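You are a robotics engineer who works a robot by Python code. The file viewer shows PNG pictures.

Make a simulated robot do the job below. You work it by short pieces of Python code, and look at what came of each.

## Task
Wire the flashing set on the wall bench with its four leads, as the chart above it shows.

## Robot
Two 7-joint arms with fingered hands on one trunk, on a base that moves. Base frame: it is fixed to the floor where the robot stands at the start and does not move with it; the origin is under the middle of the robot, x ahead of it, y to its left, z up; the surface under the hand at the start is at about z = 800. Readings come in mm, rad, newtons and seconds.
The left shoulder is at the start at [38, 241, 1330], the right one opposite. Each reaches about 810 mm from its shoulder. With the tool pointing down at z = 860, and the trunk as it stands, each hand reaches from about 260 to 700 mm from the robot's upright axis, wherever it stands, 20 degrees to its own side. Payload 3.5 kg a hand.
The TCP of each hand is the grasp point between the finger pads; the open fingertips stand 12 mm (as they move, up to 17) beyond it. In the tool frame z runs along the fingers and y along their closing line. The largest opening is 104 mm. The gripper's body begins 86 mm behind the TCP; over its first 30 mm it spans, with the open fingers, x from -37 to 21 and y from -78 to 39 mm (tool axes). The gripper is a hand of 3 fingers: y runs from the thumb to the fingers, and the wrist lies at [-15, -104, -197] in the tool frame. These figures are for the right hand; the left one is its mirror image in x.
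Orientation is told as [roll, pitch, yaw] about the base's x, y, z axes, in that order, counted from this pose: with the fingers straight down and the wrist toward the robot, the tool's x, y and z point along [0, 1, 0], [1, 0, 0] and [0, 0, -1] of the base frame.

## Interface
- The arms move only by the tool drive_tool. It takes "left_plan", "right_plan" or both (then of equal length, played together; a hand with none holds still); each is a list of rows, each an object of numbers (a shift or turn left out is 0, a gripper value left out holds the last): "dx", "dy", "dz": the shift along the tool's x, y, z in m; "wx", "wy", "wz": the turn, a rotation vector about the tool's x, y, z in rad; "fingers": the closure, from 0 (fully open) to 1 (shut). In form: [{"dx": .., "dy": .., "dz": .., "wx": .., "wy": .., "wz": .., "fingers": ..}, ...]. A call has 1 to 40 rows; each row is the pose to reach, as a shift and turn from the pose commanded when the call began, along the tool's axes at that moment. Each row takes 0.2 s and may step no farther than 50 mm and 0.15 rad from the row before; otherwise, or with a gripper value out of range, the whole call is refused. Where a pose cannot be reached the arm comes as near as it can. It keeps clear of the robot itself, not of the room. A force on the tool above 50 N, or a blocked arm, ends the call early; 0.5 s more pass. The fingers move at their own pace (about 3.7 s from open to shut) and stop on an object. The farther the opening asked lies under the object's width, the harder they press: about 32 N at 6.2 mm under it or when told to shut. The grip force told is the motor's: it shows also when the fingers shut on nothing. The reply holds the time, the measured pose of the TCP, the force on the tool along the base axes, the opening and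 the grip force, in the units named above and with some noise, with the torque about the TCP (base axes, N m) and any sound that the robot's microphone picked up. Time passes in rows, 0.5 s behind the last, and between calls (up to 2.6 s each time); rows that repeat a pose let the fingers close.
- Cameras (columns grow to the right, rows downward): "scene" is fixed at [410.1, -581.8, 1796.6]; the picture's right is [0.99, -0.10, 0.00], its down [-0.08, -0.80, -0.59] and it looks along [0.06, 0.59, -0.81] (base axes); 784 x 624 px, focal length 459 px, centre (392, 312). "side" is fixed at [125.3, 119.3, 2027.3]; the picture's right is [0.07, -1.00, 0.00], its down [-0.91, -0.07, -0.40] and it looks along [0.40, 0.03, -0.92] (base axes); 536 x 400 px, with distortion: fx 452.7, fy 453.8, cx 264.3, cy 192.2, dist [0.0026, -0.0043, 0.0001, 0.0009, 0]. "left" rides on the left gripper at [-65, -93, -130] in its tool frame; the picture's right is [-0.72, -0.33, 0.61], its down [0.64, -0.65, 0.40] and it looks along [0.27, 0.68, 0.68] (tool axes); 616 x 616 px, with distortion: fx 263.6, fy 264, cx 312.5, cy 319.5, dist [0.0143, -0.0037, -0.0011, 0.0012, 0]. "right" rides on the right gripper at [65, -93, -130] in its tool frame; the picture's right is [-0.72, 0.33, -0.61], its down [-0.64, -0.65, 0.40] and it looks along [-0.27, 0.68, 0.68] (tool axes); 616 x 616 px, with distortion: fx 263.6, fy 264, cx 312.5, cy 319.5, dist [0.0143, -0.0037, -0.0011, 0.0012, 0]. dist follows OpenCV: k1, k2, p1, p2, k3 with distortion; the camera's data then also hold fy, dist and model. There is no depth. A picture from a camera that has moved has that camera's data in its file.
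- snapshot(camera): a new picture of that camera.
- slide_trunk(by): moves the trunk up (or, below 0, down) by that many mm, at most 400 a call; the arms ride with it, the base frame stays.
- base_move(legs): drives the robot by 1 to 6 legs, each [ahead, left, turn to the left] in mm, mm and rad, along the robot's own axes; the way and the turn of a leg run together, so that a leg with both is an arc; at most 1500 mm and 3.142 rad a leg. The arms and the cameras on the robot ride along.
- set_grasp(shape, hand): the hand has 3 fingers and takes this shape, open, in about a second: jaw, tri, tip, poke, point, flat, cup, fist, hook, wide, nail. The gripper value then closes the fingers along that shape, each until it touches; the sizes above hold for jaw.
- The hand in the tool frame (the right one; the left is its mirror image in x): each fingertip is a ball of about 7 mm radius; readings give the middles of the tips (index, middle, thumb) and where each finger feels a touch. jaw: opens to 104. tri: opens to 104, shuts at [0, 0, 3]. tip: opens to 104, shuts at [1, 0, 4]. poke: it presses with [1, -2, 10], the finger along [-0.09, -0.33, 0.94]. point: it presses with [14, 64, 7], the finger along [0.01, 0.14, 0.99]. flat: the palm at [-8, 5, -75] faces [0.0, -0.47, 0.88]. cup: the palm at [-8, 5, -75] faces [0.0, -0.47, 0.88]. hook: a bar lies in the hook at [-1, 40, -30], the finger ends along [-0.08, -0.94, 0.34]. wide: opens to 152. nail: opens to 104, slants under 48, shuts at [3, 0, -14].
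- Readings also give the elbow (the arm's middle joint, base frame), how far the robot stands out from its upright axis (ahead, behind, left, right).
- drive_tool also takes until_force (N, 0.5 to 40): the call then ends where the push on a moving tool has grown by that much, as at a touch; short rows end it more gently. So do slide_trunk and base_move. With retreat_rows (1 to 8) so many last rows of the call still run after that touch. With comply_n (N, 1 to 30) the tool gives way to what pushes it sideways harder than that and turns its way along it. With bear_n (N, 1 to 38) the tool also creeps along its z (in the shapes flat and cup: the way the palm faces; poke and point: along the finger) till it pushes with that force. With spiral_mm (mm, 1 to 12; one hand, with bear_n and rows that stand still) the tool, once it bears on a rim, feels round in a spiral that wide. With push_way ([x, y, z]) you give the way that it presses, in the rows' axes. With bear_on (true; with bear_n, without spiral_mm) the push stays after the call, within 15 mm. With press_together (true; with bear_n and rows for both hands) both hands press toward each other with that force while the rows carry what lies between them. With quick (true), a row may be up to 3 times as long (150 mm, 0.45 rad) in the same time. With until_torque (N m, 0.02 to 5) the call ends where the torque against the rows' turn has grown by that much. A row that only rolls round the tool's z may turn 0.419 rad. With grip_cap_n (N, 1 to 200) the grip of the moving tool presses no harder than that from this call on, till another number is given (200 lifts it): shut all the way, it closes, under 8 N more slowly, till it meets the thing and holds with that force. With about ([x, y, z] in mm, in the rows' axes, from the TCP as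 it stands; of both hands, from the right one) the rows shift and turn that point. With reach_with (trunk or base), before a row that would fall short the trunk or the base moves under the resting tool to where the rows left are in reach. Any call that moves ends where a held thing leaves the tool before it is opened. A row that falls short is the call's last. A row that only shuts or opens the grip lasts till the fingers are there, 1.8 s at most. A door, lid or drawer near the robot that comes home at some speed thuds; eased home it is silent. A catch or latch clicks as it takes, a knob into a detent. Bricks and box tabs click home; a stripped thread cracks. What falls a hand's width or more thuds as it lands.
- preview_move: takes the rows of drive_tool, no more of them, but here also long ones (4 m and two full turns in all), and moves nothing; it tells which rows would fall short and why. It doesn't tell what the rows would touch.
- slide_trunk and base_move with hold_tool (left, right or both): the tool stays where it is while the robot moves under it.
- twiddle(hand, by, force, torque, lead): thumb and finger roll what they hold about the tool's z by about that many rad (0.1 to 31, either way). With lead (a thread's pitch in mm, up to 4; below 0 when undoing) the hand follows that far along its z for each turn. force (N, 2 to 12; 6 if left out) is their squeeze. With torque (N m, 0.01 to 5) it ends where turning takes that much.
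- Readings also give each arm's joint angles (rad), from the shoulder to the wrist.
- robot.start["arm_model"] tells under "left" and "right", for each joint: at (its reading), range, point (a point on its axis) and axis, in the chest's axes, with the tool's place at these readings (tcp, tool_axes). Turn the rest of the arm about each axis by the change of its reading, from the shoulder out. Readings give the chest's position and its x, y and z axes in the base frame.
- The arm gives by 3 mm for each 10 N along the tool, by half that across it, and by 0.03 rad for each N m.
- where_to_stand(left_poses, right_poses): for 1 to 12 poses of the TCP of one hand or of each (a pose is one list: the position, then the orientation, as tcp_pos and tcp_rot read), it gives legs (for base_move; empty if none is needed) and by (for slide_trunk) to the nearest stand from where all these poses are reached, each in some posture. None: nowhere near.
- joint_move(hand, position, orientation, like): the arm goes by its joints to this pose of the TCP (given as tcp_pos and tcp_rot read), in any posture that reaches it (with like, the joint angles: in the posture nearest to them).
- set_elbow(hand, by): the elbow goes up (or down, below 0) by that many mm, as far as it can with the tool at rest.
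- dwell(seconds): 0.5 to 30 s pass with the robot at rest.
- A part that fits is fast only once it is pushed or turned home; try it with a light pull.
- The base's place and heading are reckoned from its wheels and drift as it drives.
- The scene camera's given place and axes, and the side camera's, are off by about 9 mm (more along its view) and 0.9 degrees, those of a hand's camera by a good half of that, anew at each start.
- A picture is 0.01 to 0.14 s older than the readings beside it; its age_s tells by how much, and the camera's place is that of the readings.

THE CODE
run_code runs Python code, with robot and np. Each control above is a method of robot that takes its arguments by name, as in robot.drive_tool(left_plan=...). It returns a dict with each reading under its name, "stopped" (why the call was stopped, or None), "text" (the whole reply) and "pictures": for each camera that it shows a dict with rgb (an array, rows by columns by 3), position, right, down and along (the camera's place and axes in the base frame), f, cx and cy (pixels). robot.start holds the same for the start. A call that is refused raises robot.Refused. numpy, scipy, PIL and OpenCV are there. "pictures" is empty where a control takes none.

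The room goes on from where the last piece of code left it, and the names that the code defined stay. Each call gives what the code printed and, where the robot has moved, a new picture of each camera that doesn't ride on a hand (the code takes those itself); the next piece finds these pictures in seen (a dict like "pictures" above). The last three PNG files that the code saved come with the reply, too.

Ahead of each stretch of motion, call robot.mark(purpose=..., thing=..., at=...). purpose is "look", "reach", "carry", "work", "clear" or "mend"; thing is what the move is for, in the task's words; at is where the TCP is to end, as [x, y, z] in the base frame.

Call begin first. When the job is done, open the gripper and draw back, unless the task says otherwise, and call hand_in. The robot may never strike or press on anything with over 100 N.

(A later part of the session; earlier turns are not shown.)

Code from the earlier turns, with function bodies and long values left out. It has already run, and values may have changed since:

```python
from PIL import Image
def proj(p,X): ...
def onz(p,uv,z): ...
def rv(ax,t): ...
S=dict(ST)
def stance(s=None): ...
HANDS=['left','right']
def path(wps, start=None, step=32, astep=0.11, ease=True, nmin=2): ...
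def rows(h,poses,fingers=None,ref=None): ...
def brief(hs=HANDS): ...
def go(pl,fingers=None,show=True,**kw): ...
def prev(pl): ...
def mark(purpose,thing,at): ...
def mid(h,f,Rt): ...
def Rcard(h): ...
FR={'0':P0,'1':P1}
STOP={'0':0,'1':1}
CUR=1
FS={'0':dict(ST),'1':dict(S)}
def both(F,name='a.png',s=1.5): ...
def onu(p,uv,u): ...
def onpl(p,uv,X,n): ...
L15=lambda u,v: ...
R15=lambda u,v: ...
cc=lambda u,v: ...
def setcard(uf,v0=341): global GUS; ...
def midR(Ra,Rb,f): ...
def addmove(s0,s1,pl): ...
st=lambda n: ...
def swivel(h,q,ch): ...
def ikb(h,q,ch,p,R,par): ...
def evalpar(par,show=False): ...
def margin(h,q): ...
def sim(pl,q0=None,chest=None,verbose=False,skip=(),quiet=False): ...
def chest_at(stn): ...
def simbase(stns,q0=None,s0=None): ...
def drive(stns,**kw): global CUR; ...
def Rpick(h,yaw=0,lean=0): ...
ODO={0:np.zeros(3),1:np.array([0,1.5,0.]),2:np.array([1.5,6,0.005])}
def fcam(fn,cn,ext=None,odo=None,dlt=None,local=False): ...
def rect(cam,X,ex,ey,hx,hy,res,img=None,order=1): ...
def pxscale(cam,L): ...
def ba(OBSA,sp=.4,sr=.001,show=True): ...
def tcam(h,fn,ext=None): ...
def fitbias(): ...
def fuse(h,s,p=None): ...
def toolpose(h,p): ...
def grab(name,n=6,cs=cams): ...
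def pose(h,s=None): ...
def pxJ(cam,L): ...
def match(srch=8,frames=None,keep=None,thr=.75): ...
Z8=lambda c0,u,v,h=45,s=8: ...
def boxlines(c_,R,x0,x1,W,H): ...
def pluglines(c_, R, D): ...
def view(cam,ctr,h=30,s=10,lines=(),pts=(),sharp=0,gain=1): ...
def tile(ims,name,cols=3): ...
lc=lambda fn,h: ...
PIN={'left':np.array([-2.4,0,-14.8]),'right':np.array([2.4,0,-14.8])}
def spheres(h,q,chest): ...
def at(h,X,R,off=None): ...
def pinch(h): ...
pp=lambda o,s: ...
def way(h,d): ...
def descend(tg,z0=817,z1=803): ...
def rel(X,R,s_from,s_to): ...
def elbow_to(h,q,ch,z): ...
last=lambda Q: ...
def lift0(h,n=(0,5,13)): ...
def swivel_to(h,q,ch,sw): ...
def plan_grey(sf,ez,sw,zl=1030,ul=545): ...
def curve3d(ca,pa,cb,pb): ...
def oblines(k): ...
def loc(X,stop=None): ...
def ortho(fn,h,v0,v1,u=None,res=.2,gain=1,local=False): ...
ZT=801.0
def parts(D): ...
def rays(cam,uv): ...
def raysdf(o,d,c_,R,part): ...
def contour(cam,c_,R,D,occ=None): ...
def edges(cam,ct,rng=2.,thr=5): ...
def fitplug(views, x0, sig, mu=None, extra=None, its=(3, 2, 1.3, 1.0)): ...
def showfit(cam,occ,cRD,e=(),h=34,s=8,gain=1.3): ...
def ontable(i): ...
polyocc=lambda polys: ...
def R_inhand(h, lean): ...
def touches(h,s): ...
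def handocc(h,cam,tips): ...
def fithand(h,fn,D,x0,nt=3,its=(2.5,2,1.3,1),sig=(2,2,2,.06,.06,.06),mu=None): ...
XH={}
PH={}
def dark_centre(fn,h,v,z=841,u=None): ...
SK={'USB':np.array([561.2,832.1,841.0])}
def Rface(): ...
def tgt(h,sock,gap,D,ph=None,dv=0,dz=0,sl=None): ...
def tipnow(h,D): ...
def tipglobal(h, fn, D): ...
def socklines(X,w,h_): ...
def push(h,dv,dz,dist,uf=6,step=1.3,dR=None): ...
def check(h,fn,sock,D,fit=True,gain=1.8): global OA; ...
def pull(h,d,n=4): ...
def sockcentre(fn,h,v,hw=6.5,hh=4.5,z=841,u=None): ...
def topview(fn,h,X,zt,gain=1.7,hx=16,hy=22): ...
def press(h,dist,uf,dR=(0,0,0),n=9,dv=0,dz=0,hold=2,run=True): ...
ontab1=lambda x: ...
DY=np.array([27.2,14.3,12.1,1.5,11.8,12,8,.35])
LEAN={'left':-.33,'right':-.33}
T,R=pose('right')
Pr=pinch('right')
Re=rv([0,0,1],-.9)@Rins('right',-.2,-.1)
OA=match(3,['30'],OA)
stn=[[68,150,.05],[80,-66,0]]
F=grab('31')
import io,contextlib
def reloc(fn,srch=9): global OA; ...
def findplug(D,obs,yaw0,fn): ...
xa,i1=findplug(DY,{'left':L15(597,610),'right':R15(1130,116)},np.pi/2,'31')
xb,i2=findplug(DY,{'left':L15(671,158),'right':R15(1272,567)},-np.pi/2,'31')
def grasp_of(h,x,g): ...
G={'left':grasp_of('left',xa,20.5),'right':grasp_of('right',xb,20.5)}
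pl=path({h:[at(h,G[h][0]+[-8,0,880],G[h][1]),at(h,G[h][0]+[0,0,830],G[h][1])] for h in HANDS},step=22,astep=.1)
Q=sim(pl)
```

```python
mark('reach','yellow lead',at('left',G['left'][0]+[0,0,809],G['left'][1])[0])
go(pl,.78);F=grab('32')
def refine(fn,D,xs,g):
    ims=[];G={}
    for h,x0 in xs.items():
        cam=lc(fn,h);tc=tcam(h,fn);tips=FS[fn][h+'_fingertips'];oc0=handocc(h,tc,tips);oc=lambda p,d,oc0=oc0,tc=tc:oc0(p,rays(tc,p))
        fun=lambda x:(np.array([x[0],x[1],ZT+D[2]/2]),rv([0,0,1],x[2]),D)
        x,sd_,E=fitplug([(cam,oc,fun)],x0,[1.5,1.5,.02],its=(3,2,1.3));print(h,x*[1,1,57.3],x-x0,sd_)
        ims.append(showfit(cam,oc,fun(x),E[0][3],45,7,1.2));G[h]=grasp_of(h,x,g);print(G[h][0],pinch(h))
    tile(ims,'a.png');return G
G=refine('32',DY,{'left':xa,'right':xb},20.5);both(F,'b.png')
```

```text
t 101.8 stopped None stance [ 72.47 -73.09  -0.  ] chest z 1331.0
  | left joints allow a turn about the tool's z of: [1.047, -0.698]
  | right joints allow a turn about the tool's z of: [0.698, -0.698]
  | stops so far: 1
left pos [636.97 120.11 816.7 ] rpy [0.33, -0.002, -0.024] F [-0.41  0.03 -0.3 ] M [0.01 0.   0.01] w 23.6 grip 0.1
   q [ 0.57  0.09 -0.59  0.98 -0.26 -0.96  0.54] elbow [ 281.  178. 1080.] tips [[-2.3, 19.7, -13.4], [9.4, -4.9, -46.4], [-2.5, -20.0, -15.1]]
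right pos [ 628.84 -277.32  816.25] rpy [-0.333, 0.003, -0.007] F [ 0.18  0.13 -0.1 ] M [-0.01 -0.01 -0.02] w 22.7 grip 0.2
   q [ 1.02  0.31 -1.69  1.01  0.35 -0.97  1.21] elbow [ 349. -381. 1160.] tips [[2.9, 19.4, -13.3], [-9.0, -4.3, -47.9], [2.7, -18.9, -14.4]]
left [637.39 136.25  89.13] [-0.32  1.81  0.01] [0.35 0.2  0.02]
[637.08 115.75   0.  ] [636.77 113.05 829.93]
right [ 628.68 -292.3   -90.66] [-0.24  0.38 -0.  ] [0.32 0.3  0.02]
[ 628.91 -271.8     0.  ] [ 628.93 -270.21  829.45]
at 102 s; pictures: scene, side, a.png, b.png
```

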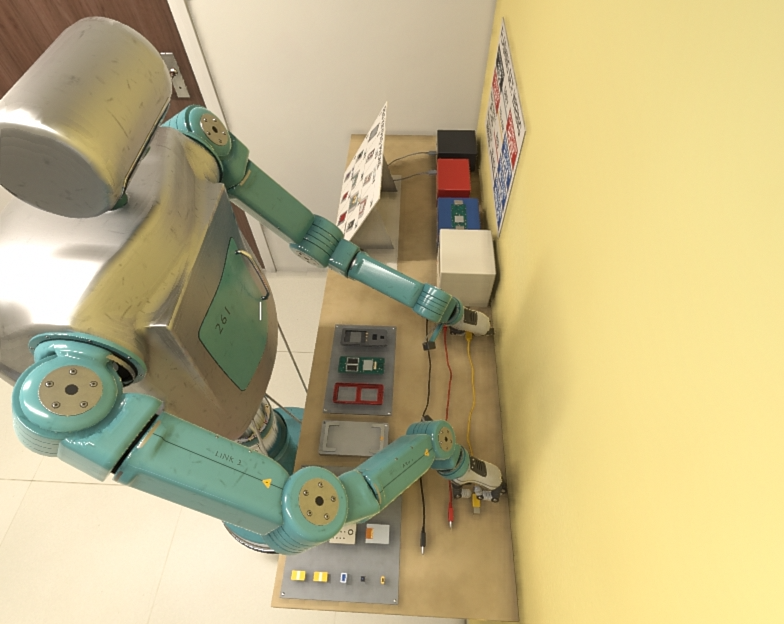

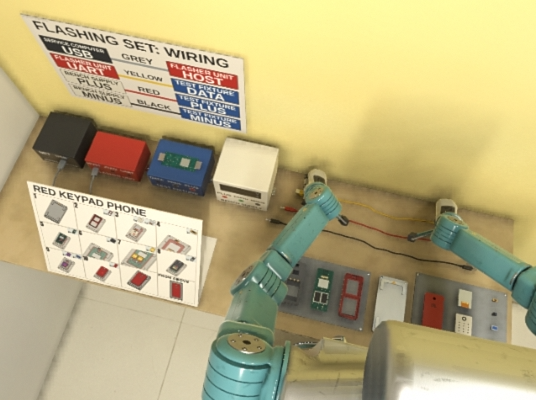

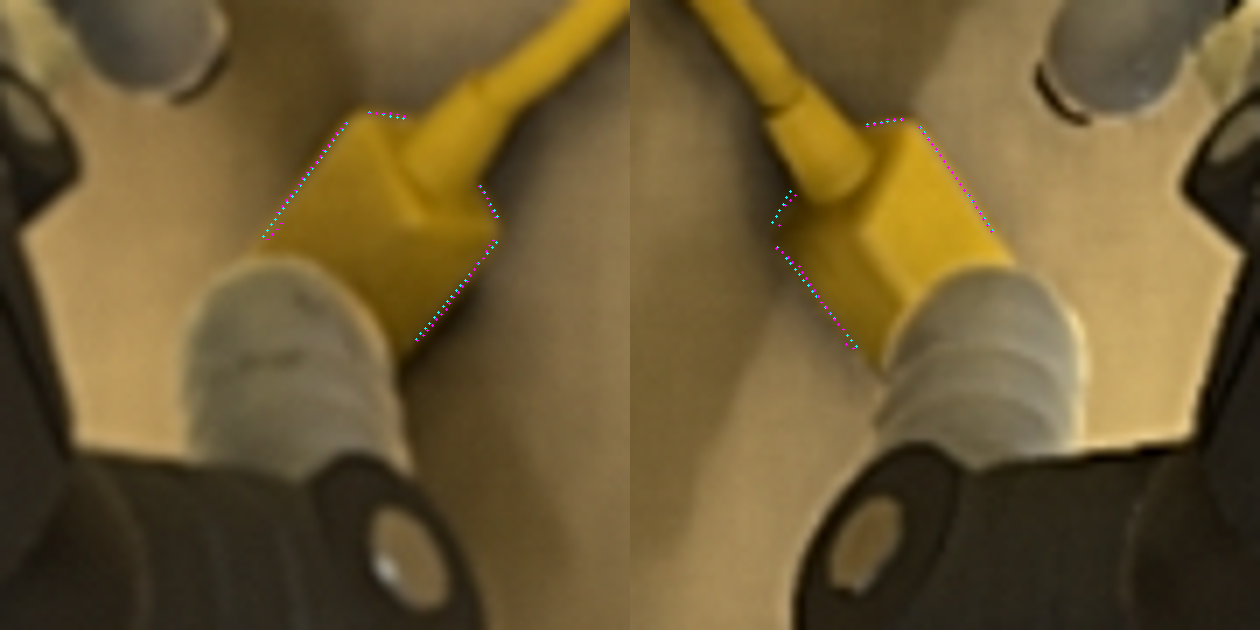

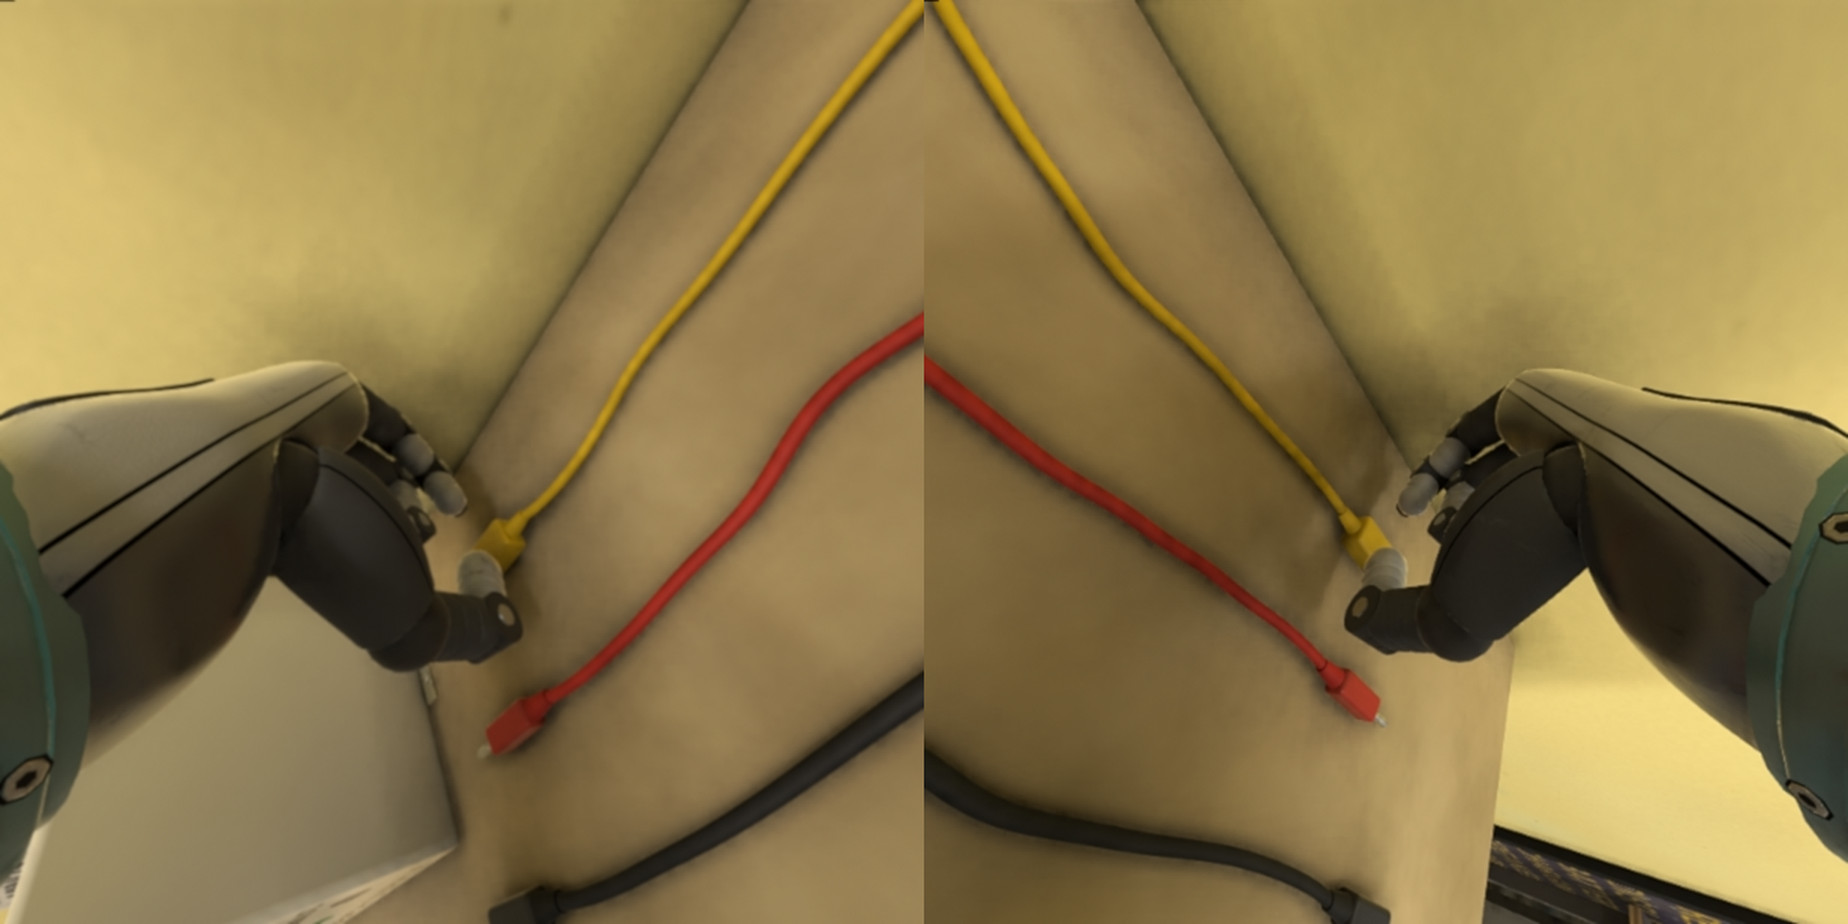

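```python
def pick(G,zend=809.3,cap=20):
    pl={h:[at(h,[X[0],X[1],z],R) for z in (824,819,815,812,810.4,zend)] for h,(X,R) in G.items()}
    go(pl,until_force=4,show=False);print(S['stopped'],{h:pinch(h)-G[h][0] for h in G},{h:touches(h,S) for h in G})
    if all(pinch(h)[2]<812 for h in G):
        pl={}
        for h in G:
            T,R=pose(h);e=G[h][0]+[0,0,zend]-pinch(h);pl[h]=[(T+e*.6,R)]*3
        go(pl,1,grip_cap_n=cap);print({h:pinch(h)-G[h][0] for h in G})
pick(G);F=grab('33')
def inhand_from_table(h,fn,D,g):
    T,R=pose(h);d=G[h][1][:,0]*(1 if h=='left' else -1);c_=G[h][0]+d*g+[0,0,ZT+D[2]/2];c_=(c_-T)@R;c_[1]=-1;return np.r_[c_,0,0,0]
ims=[]
for h in HANDS:
    x0=inhand_from_table(h,'33',DY,20.5);print(x0);XH[h],PH[h],im=fithand(h,'33',DY,x0,nt=1,sig=(1.5,1.5,1,.04,.02,.04));ims.append(im)
tile(ims,'a.png')
```

```text
None {'left': array([  1.1 ,   0.98, 810.69]), 'right': array([  0.92,  -0.99, 810.04])} {'left': None, 'right': None}
t 104.5 stopped None stance [ 72.47 -73.09  -0.  ] chest z 1331.0
  | left_mean force: [0.4, 0.28, 0.41]
  | left_touch: [[-2.1, 6.9, -10.0], -, [-0.8, -9.0, -11.3]]
  | right_mean force: [-0.04, 0.06, 0.15]
  | right_touch: [[0.6, 5.9, -10.0], -, [0.8, -8.7, -11.2]]
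  | left joints allow a turn about the tool's z of: [0.873, -0.524]
  | right joints allow a turn about the tool's z of: [0.524, -0.524]
  | stops so far: 1
left pos [638.03 121.94 796.17] rpy [0.329, -0.003, -0.016] F [-0.25  0.26  2.2 ] M [0.   0.   0.01] w 11.9 grip 20.2
   q [ 0.59  0.07 -0.59  0.86 -0.3  -0.88  0.59] elbow [ 287.  164. 1085.] tips [[-4.0, 11.7, -14.8], [8.8, -3.5, -50.5], [-3.3, -13.9, -16.3]]
right pos [ 629.81 -279.09  796.45] rpy [-0.324, -0.006, -0.007] F [ 0.05  0.31 -0.6 ] M [-0.    0.01 -0.01] w 11.0 grip 20.0
   q [ 0.98  0.27 -1.69  0.91  0.32 -0.9   1.23] elbow [ 344. -371. 1149.] tips [[3.2, 10.7, -14.4], [-8.7, -3.6, -50.5], [2.4, -14.1, -14.6]]
{'left': array([  0.76,  -0.91, 809.39]), 'right': array([  0.95,  -0.29, 809.65])}
[ 18.15  -1.   -12.3    0.     0.     0.  ]
left 33 front [ 18.51  -0.99 -11.33] roll,pitch,yaw deg [-0.03 -0.33  0.14] +- [0.59 0.54 0.5 ] [2.22 1.03 1.45] tip [29.69 -1.02 -7.57] ymid -0.82 18
[-17.    -1.   -12.54   0.     0.     0.  ]
right 33 front [-17.4   -1.46 -12.03] roll,pitch,yaw deg [ 0.46 -0.24 -0.02] +- [0.62 0.61 0.53] [2.14 1.1  1.84] tip [-28.58  -1.47  -8.25] ymid -1.33 20
at 105 s; pictures: scene, side, a.png
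```

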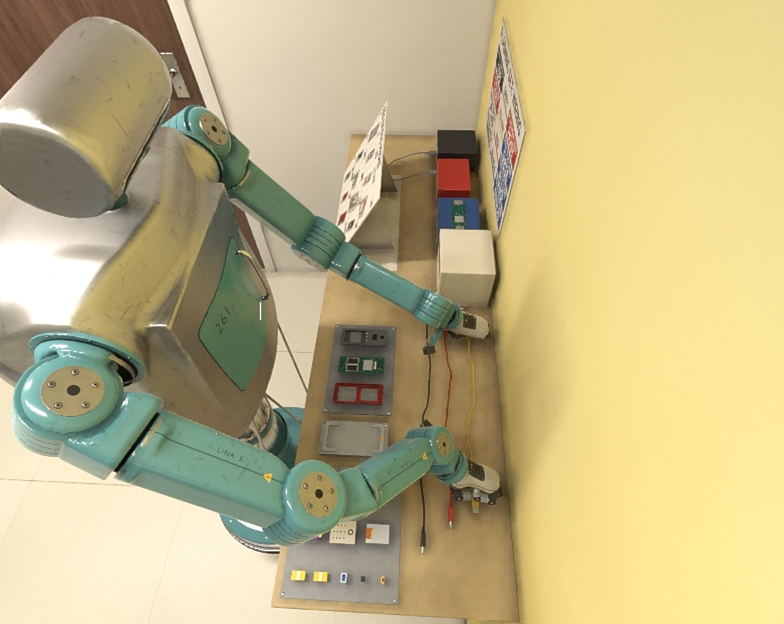

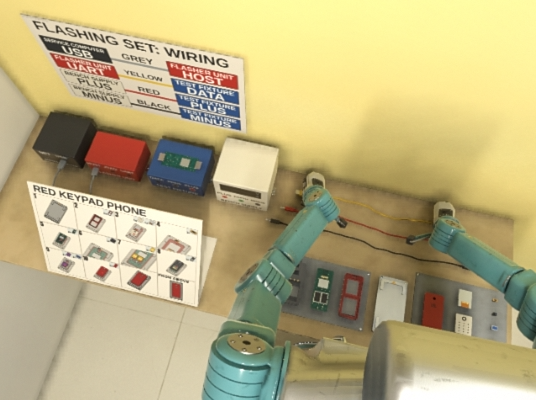

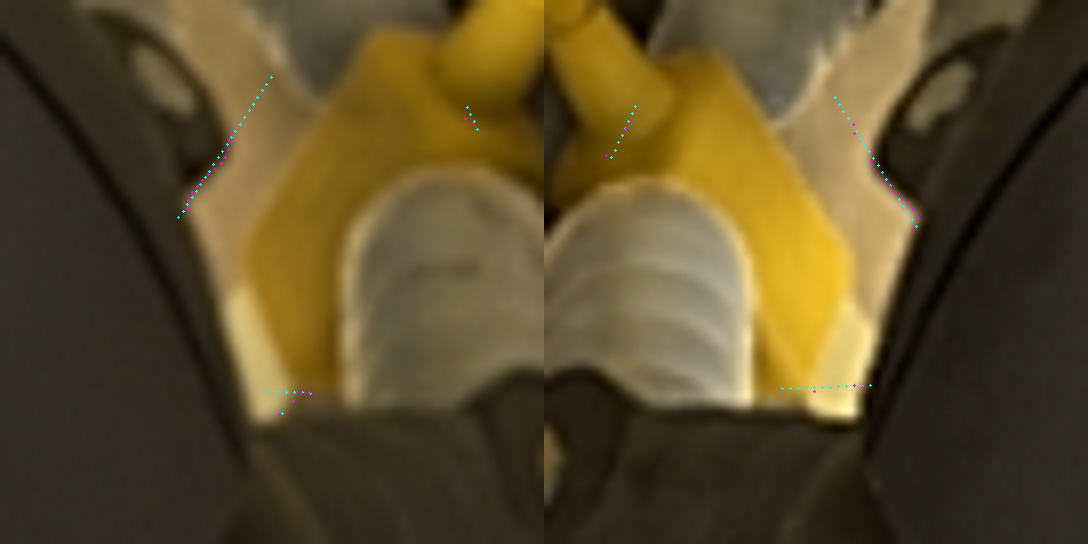

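```python
import inspect
brief()
print(stance())
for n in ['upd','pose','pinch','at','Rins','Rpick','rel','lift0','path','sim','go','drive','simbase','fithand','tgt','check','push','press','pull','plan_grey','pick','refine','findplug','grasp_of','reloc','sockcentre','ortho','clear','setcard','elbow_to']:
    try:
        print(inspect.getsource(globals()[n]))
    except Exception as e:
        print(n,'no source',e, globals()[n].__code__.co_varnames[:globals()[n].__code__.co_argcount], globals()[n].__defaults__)
```

```text
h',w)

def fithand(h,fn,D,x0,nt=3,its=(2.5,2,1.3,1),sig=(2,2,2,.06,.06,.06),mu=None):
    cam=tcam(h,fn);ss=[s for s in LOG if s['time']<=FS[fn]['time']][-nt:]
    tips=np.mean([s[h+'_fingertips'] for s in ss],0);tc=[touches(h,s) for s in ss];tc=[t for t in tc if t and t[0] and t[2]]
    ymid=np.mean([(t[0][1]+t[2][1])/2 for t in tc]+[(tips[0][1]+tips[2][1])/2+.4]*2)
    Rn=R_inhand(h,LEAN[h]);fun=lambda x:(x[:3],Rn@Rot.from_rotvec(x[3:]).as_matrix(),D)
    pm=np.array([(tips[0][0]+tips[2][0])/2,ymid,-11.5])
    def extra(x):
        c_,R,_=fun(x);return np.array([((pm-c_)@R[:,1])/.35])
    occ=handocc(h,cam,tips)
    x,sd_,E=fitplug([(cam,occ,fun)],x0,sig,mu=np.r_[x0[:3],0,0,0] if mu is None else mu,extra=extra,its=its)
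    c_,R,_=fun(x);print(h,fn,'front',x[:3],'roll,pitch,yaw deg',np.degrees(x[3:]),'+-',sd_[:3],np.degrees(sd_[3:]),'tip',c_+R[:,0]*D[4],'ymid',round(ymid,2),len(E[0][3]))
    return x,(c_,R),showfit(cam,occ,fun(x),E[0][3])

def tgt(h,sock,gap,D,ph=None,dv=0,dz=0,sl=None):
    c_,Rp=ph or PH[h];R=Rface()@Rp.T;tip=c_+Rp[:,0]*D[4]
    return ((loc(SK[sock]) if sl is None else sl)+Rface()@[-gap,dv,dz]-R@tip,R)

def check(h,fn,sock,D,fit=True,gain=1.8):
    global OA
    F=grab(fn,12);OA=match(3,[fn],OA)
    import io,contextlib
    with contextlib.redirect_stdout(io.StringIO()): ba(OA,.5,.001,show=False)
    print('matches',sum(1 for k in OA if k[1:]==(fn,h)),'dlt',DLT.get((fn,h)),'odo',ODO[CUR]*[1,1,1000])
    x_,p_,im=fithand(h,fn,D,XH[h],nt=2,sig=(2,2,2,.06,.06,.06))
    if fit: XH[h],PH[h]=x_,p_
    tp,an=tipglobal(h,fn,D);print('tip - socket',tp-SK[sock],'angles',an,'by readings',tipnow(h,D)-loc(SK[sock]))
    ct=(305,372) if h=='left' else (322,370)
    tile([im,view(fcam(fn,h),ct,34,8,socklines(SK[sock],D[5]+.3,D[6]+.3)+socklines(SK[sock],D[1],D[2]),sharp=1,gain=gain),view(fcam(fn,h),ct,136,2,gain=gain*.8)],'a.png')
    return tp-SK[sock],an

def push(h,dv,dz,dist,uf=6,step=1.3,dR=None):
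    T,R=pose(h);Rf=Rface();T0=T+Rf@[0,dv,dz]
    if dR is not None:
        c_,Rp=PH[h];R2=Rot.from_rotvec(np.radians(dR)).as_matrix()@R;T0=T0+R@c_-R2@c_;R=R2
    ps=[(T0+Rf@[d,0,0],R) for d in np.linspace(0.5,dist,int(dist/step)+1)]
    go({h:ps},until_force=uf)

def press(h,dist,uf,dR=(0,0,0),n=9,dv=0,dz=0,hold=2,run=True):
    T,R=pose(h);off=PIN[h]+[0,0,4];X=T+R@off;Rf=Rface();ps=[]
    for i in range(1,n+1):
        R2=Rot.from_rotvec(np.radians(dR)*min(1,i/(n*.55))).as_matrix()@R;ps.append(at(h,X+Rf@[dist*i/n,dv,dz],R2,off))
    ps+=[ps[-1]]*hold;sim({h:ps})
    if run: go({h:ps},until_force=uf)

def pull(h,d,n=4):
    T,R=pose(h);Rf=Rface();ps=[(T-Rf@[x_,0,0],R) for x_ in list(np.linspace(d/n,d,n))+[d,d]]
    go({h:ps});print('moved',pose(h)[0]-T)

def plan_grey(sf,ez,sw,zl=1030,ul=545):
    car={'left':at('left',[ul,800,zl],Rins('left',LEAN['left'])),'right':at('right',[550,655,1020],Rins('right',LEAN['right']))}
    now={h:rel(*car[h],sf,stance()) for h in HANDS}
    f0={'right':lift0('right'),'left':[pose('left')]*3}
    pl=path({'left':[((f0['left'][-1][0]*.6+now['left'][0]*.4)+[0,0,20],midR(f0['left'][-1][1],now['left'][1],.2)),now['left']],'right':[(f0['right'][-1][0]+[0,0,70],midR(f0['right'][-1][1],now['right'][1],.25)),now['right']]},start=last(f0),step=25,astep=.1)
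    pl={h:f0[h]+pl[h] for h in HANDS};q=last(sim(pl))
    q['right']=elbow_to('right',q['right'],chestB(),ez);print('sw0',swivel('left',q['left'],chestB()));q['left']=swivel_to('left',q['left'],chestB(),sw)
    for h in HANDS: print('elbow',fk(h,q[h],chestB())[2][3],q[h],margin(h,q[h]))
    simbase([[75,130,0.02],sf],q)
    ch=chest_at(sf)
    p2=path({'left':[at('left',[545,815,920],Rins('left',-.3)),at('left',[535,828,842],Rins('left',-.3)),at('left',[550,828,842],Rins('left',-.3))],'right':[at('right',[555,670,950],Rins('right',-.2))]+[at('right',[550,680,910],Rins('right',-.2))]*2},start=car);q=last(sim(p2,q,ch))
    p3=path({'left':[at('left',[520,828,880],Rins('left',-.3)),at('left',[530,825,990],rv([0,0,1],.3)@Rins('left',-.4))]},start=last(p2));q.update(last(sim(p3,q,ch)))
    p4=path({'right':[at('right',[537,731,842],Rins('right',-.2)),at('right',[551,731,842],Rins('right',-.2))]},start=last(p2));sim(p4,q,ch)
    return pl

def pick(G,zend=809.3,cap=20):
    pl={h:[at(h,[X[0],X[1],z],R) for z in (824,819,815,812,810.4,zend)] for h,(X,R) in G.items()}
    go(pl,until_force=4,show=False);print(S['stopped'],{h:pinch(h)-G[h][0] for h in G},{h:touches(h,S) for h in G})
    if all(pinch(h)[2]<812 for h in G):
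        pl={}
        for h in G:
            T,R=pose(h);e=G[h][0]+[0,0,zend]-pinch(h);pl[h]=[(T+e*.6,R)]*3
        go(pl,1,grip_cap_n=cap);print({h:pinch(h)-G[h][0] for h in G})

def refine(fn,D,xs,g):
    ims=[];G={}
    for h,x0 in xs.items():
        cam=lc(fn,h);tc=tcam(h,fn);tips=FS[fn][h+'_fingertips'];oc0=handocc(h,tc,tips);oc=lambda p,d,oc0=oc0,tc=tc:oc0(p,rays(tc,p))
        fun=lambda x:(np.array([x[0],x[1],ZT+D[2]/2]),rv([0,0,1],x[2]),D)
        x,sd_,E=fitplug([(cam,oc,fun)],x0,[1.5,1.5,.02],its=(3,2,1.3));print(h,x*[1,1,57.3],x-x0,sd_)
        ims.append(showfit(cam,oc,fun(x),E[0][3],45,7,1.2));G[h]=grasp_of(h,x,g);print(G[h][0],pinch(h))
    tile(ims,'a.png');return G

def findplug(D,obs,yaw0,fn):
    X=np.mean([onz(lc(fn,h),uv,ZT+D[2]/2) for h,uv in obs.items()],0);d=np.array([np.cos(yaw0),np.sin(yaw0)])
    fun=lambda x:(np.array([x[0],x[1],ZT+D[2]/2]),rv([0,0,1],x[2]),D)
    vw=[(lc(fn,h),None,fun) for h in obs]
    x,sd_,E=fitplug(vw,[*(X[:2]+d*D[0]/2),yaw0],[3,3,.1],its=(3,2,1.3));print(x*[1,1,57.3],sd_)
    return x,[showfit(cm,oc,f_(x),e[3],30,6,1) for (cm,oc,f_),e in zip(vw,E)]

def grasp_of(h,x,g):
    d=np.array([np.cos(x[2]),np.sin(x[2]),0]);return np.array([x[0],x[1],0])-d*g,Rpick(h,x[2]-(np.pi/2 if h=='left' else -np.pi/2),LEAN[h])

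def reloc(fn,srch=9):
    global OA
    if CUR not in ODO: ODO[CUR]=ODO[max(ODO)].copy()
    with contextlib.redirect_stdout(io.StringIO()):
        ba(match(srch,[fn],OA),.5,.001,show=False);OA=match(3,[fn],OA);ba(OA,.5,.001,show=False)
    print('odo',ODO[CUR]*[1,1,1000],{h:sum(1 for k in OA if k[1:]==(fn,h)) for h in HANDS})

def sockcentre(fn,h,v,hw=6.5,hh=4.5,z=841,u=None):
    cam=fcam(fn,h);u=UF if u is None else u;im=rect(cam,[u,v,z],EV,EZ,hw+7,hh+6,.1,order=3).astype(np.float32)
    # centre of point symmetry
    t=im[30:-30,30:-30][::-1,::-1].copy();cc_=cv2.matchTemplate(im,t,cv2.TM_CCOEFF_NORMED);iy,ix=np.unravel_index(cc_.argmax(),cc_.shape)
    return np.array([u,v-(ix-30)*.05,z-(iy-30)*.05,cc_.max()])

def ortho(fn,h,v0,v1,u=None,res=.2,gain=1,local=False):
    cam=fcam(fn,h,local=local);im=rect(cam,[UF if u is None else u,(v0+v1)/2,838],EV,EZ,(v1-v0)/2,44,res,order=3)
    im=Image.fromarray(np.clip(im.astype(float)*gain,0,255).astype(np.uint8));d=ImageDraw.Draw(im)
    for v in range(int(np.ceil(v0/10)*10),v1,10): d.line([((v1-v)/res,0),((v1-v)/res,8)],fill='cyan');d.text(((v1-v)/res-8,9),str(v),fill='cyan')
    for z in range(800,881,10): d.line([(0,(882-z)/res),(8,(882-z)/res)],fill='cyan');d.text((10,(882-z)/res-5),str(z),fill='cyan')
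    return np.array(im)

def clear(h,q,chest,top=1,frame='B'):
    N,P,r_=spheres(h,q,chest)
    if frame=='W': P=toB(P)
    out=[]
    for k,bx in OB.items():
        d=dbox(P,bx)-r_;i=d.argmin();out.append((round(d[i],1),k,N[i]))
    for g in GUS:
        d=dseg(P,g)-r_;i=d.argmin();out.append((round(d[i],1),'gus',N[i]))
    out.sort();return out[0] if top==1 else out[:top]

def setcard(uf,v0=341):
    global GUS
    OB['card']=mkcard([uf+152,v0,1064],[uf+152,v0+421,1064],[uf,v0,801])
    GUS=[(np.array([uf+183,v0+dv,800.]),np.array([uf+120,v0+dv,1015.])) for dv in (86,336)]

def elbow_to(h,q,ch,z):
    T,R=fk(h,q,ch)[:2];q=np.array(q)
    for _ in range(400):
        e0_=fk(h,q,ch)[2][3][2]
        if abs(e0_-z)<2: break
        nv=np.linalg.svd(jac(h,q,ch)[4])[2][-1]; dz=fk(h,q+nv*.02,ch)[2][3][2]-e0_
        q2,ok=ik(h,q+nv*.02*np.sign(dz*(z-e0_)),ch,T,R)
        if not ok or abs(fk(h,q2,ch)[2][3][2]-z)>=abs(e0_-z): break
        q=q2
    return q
at 105 s; pictures: none, as the robot has not moved
```

```python
brief()
print(stance())
```

```text
t 104.5 stopped None stance [ 72.47 -73.09  -0.  ] chest z 1331.0
  | left_mean force: [0.4, 0.28, 0.41]
  | left_touch: [[-2.1, 6.9, -10.0], -, [-0.8, -9.0, -11.3]]
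  | right_mean force: [-0.04, 0.06, 0.15]
  | right_touch: [[0.6, 5.9, -10.0], -, [0.8, -8.7, -11.2]]
  | left joints allow a turn about the tool's z of: [0.873, -0.524]
  | right joints allow a turn about the tool's z of: [0.524, -0.524]
  | stops so far: 1
left pos [637.98 121.92 796.19] rpy [0.329, -0.003, -0.016] F [-0.25  0.26  2.2 ] M [0.   0.   0.01] w 11.9 grip 20.2
   q [ 0.59  0.07 -0.59  0.86 -0.3  -0.88  0.59] elbow [ 287.  164. 1085.] tips [[-4.0, 11.7, -14.8], [8.8, -3.5, -50.5], [-3.3, -13.9, -16.3]]
right pos [ 629.89 -279.08  796.39] rpy [-0.324, -0.006, -0.007] F [ 0.05  0.31 -0.6 ] M [-0.    0.01 -0.01] w 11.0 grip 20.0
   q [ 0.98  0.27 -1.69  0.91  0.32 -0.9   1.23] elbow [ 344. -371. 1149.] tips [[3.2, 10.7, -14.4], [-8.7, -3.6, -50.5], [2.4, -14.1, -14.6]]
[ 72.47 -73.09  -0.  ]
at 105 s; pictures: none, as the robot has not moved
```

```python
print(SK, PIN, ODO, CUR)
Image.fromarray(robot.snapshot(camera='scene')['pictures']['scene']['rgb']).resize((1176,936),Image.LANCZOS).save('s.png')
Image.fromarray(robot.snapshot(camera='side')['pictures']['side']['rgb']).resize((1072,800),Image.LANCZOS).save('d.png')
```

```text
{'USB': array([561.2, 832.1, 841. ]), 'HOST': array([561.3, 732.5, 841.1]), 'UART': array([561.3, 632.3, 841.3])} {'left': array([ -2.4,   0. , -14.8]), 'right': array([  2.4,   0. , -14.8])} {0: array([0., 0., 0.]), 1: array([-0.18, -1.07,  0.01]), 2: array([-0.21,  3.98,  0.01]), 3: array([0.27, 4.01, 0.01]), 4: array([ 1.29, -1.87,  0.01]), 5: array([ 1.12, -3.42,  0.01]), 6: array([1.2 , 6.67, 0.02])} 6
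at 105 s; pictures: s.png, d.png
```

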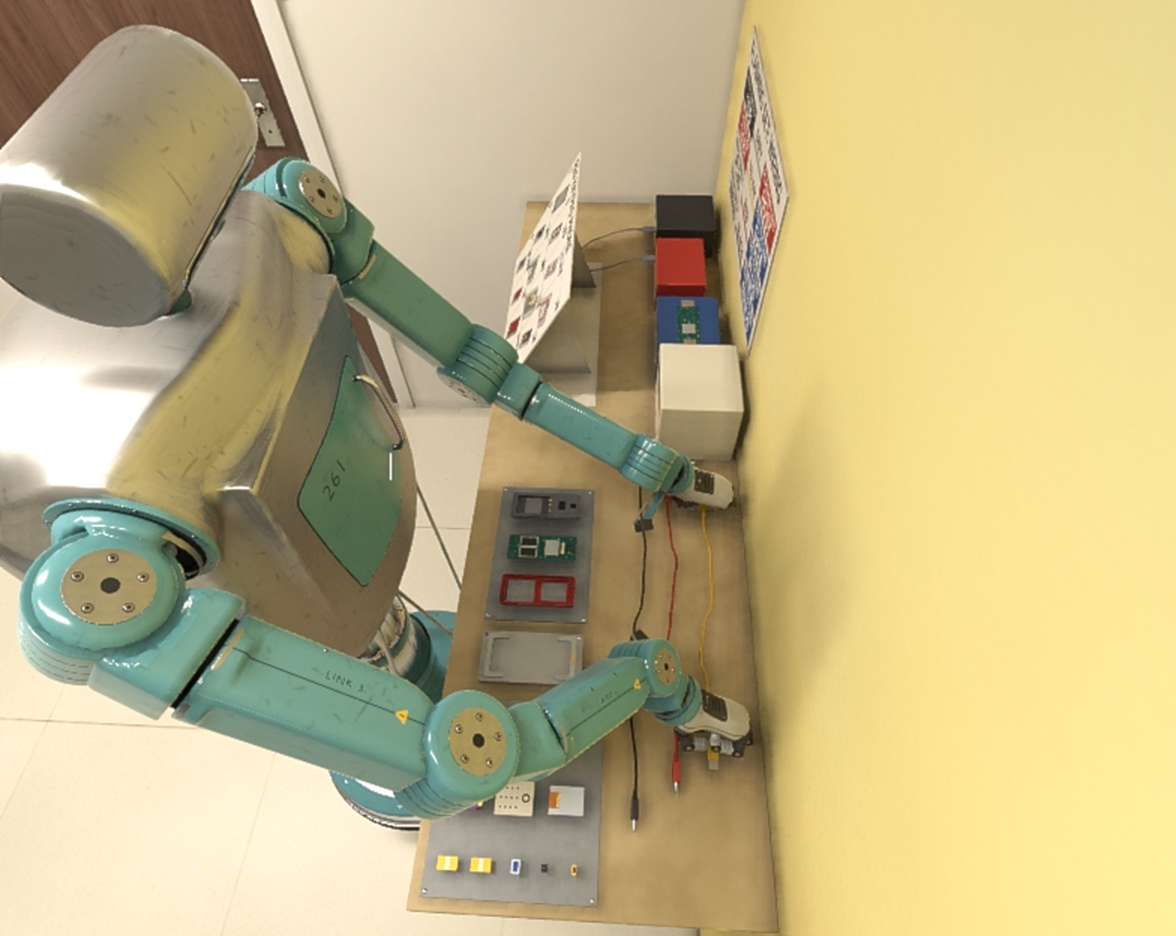

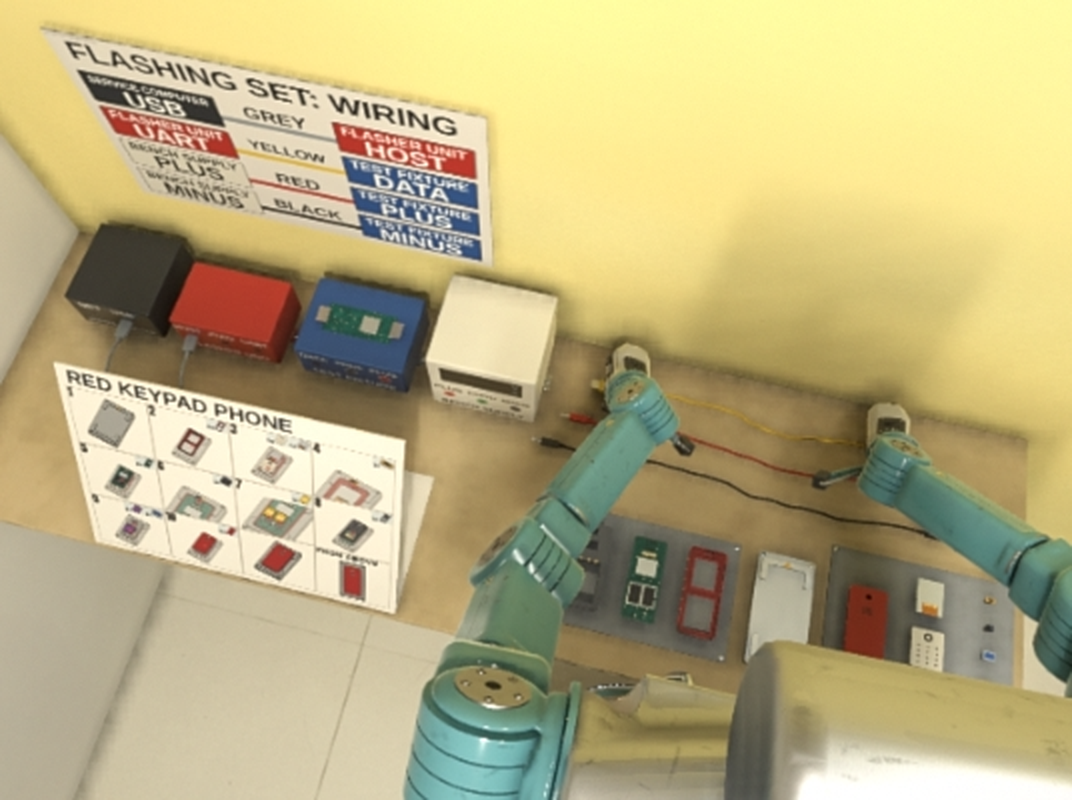

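```python
F=grab('34',10)
ims=[]
for h,s in (('left',1),('right',-1)):
    XH[h],PH[h],im=fithand(h,'34',DY,np.array([15.5*s,-1,-5.5,0,0,0]));ims.append(im)
    ims.append(view(tcam(h,'34'),PH[h][0],34,8,sharp=1,gain=1.1))
print([i.shape for i in ims])
tile(ims,'a.png',2)
print({k:(STOP[k],np.round(FS[k]['time'],1)) for k in FR if k in STOP and k in FS})
```

```text
left 34 front [15.94 -0.42 -4.29] roll,pitch,yaw deg [-1.63 -1.26  0.  ] +- [0.4  0.6  0.68] [2.28 2.03 1.57] tip [27.18 -0.43 -0.71] ymid -0.39 44
view origin 264 343
right 34 front [-15.41  -1.2   -4.74] roll,pitch,yaw deg [ 1.09 -0.91 -2.09] +- [0.34 0.52 0.57] [2.24 1.3  1.4 ] tip [-26.63  -1.63  -1.09] ymid -0.47 54
view origin 293 342
[(544, 544, 3), (544, 544, 3), (544, 544, 3), (544, 544, 3)]
{'0': (0, np.float64(0.0)), '1': (1, np.float64(3.1)), '2': (1, np.float64(6.1)), '3': (1, np.float64(10.1)), '4': (1, np.float64(14.1)), '5': (1, np.float64(17.8)), '6': (2, np.float64(21.5)), '7': (2, np.float64(24.3)), '8': (2, np.float64(26.2)), '9': (2, np.float64(32.7)), '10': (2, np.float64(36.2)), '11': (2, np.float64(38.2)), '12': (2, np.float64(41.7)), '13': (3, np.float64(43.5)), '14': (3, np.float64(45.8)), '15': (3, np.float64(50.0)), '16': (3, np.float64(55.5)), '17': (4, np.float64(60.4)), '18': (5, np.float64(63.6)), '19': (5, np.float64(66.0)), '20': (5, np.float64(67.7)), '21': (5, np.float64(70.6)), '22': (5, np.float64(73.2)), '23': (5, np.float64(74.4)), '24': (5, np.float64(75.9)), '25': (5, np.float64(80.5)), '26': (5, np.float64(83.7)), '27': (5, np.float64(86.0)), '28': (5, np.float64(87.4)), '29': (5, np.float64(89.2)), '30': (5, np.float64(94.7)), '31': (6, np.float64(98.9)), '32': (6, np.float64(101.8)), '33': (6, np.float64(104.5)), '34': (6, np.float64(104.5))}
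at 105 s; pictures: a.png
```

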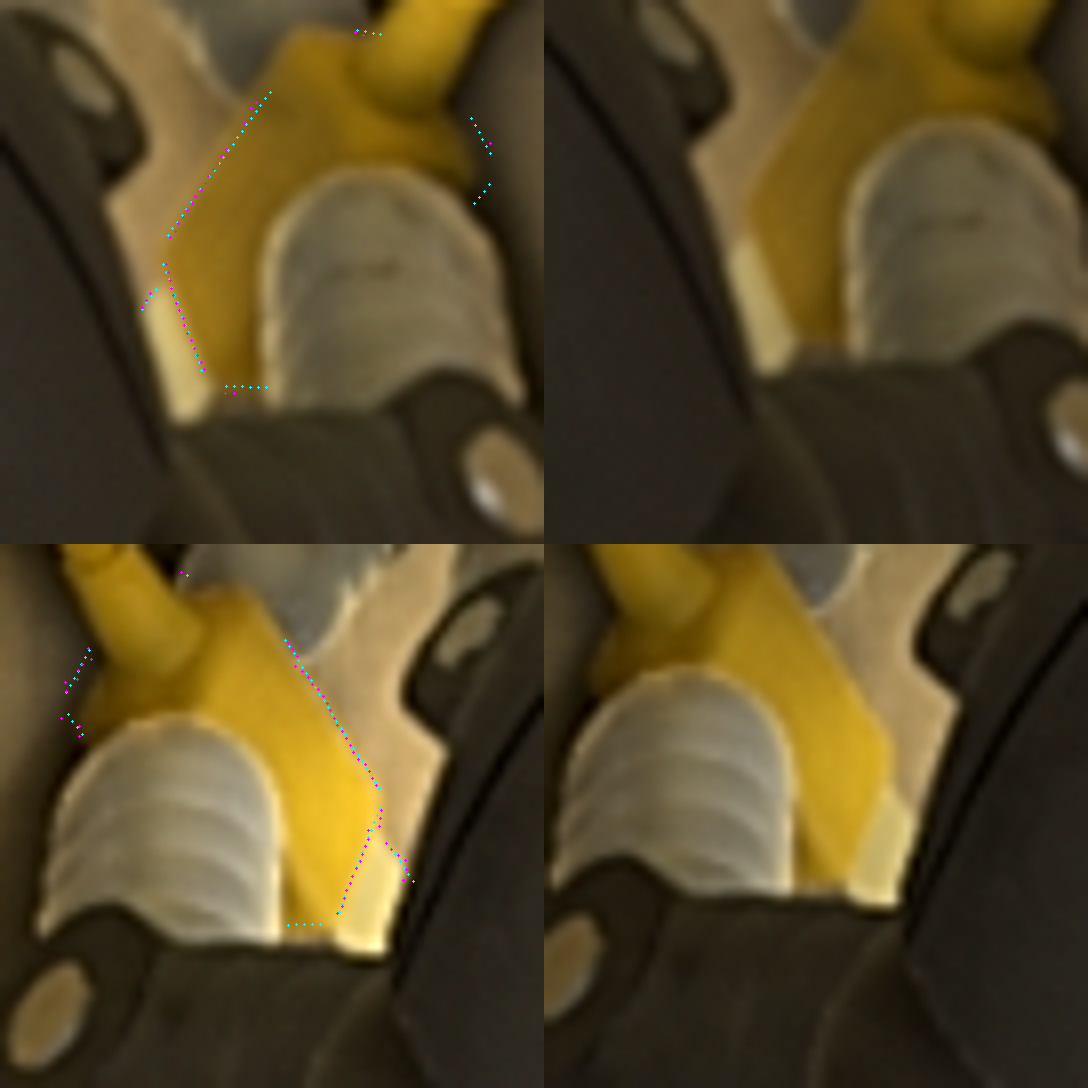

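```python
for h in HANDS:
    T,R=pose(h);c_,Rp=PH[h];print(h,T+R@c_,(R@Rp)[:,0],(R@Rp)[:,2],pinch(h))
# which frames see the blue and the PSU face best
res=[]
for fn in FR:
    if fn not in STOP: continue
    for h in HANDS:
        if h not in FR[fn]: continue
        try: cm=fcam(fn,h)
        except Exception as e: continue
        X=np.array([561.5,492,841]);d=X-cm['position'];uv=proj(cm,X)
        if d@cm['along']>0 and 10<uv[0]<606 and 10<uv[1]<606: res.append((round(d[0]/np.linalg.norm(d)**2*264,2),fn,h,cm['position'].round()))
for x in sorted(res,key=lambda x:-x[0])[:14]: print(x)
```

```text
left [637.75 135.63 805.4 ] [0.02 1.   0.02] [-0.03 -0.02  1.  ] [637.84 114.88 809.42]
right [ 628.55 -292.17  805.79] [-0.04 -1.    0.01] [-0.02  0.01  1.  ] [ 629.86 -272.09  809.66]
(np.float64(0.46), '4', 'right', array([ 299.,  311., 1066.]))
(np.float64(0.43), '3', 'right', array([ 355.,  309., 1066.]))
(np.float64(0.38), '9', 'left', array([375., 202., 951.]))
(np.float64(0.35), '4', 'left', array([ 300.,  774., 1064.]))
(np.float64(0.34), '1', 'left', array([ 275.,  591., 1200.]))
(np.float64(0.34), '2', 'right', array([ 366.,  272., 1096.]))
(np.float64(0.34), '10', 'left', array([377., 168., 902.]))
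(np.float64(0.34), '11', 'left', array([378., 170., 902.]))
(np.float64(0.31), '6', 'left', array([ 252.,  305., 1203.]))
(np.float64(0.31), '7', 'left', array([381., 184., 997.]))
(np.float64(0.31), '8', 'left', array([381., 184., 997.]))
(np.float64(0.3), '1', 'right', array([ 336.,  428., 1220.]))
(np.float64(0.29), '3', 'left', array([ 386.,  770., 1064.]))
(np.float64(0.29), '5', 'right', array([ 305.,  309., 1207.]))
at 105 s; pictures: none, as the robot has not moved
```

```python
ims=[ortho(fn,h,220,670,res=.3,gain=1.5) for fn,h in (('4','right'),('3','right'),('9','left'),('4','left'))]
tile(ims,'a.png',1)
for fn,h in (('4','right'),('3','right'),('9','left'),('4','left'),('2','right'),('10','left')):
    print(fn,h,[sockcentre(fn,h,v,hw,hh).round(2)[1:].tolist() for v,hw,hh in ((632,6.5,4.5),(543,6.5,4.5),(492,5,5),(441,5,5),(347,5,5),(299,5,5),(251,5,5))])
```

```text
4 right [[630.5, 842.5, -0.33], [542.45, 840.3, 0.01], [490.9, 842.5, -0.65], [442.5, 842.5, -0.13], [346.55, 841.2, 0.98], [298.65, 841.35, 0.98], [250.8, 841.55, 0.99]]
3 right [[630.5, 840.15, 0.06], [544.2, 839.5, 0.24], [491.9, 840.2, 0.99], [439.5, 842.45, -0.53], [346.55, 841.45, 0.97], [298.6, 841.5, 0.98], [250.85, 841.65, 0.98]]
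9 left [[631.75, 842.5, -0.35], [544.5, 842.5, -0.59], [493.5, 841.6, 0.35], [441.85, 842.5, 0.12], [345.5, 839.5, 0.14], [298.55, 841.55, -0.0], [251.35, 841.15, 0.97]]
4 left [[630.65, 840.6, -0.13], [541.5, 841.35, -0.15], [493.45, 842.5, -0.23], [439.5, 842.1, -0.22], [345.8, 842.35, -0.03], [297.5, 842.5, -0.4], [252.5, 839.5, -0.83]]
2 right [[631.05, 841.3, 0.22], [541.65, 842.05, -0.04], [490.85, 842.5, -0.24], [440.6, 841.45, -0.09], [346.45, 841.7, 0.96], [298.4, 841.65, 0.97], [250.6, 841.7, 0.97]]
10 left [[632.3, 839.5, 0.18], [544.5, 840.55, 0.79], [491.9, 840.35, 0.17], [441.95, 839.5, 0.55], [348.5, 842.5, -0.36], [299.05, 839.5, 0.33], [249.5, 839.5, 0.33]]
at 105 s; pictures: a.png
```

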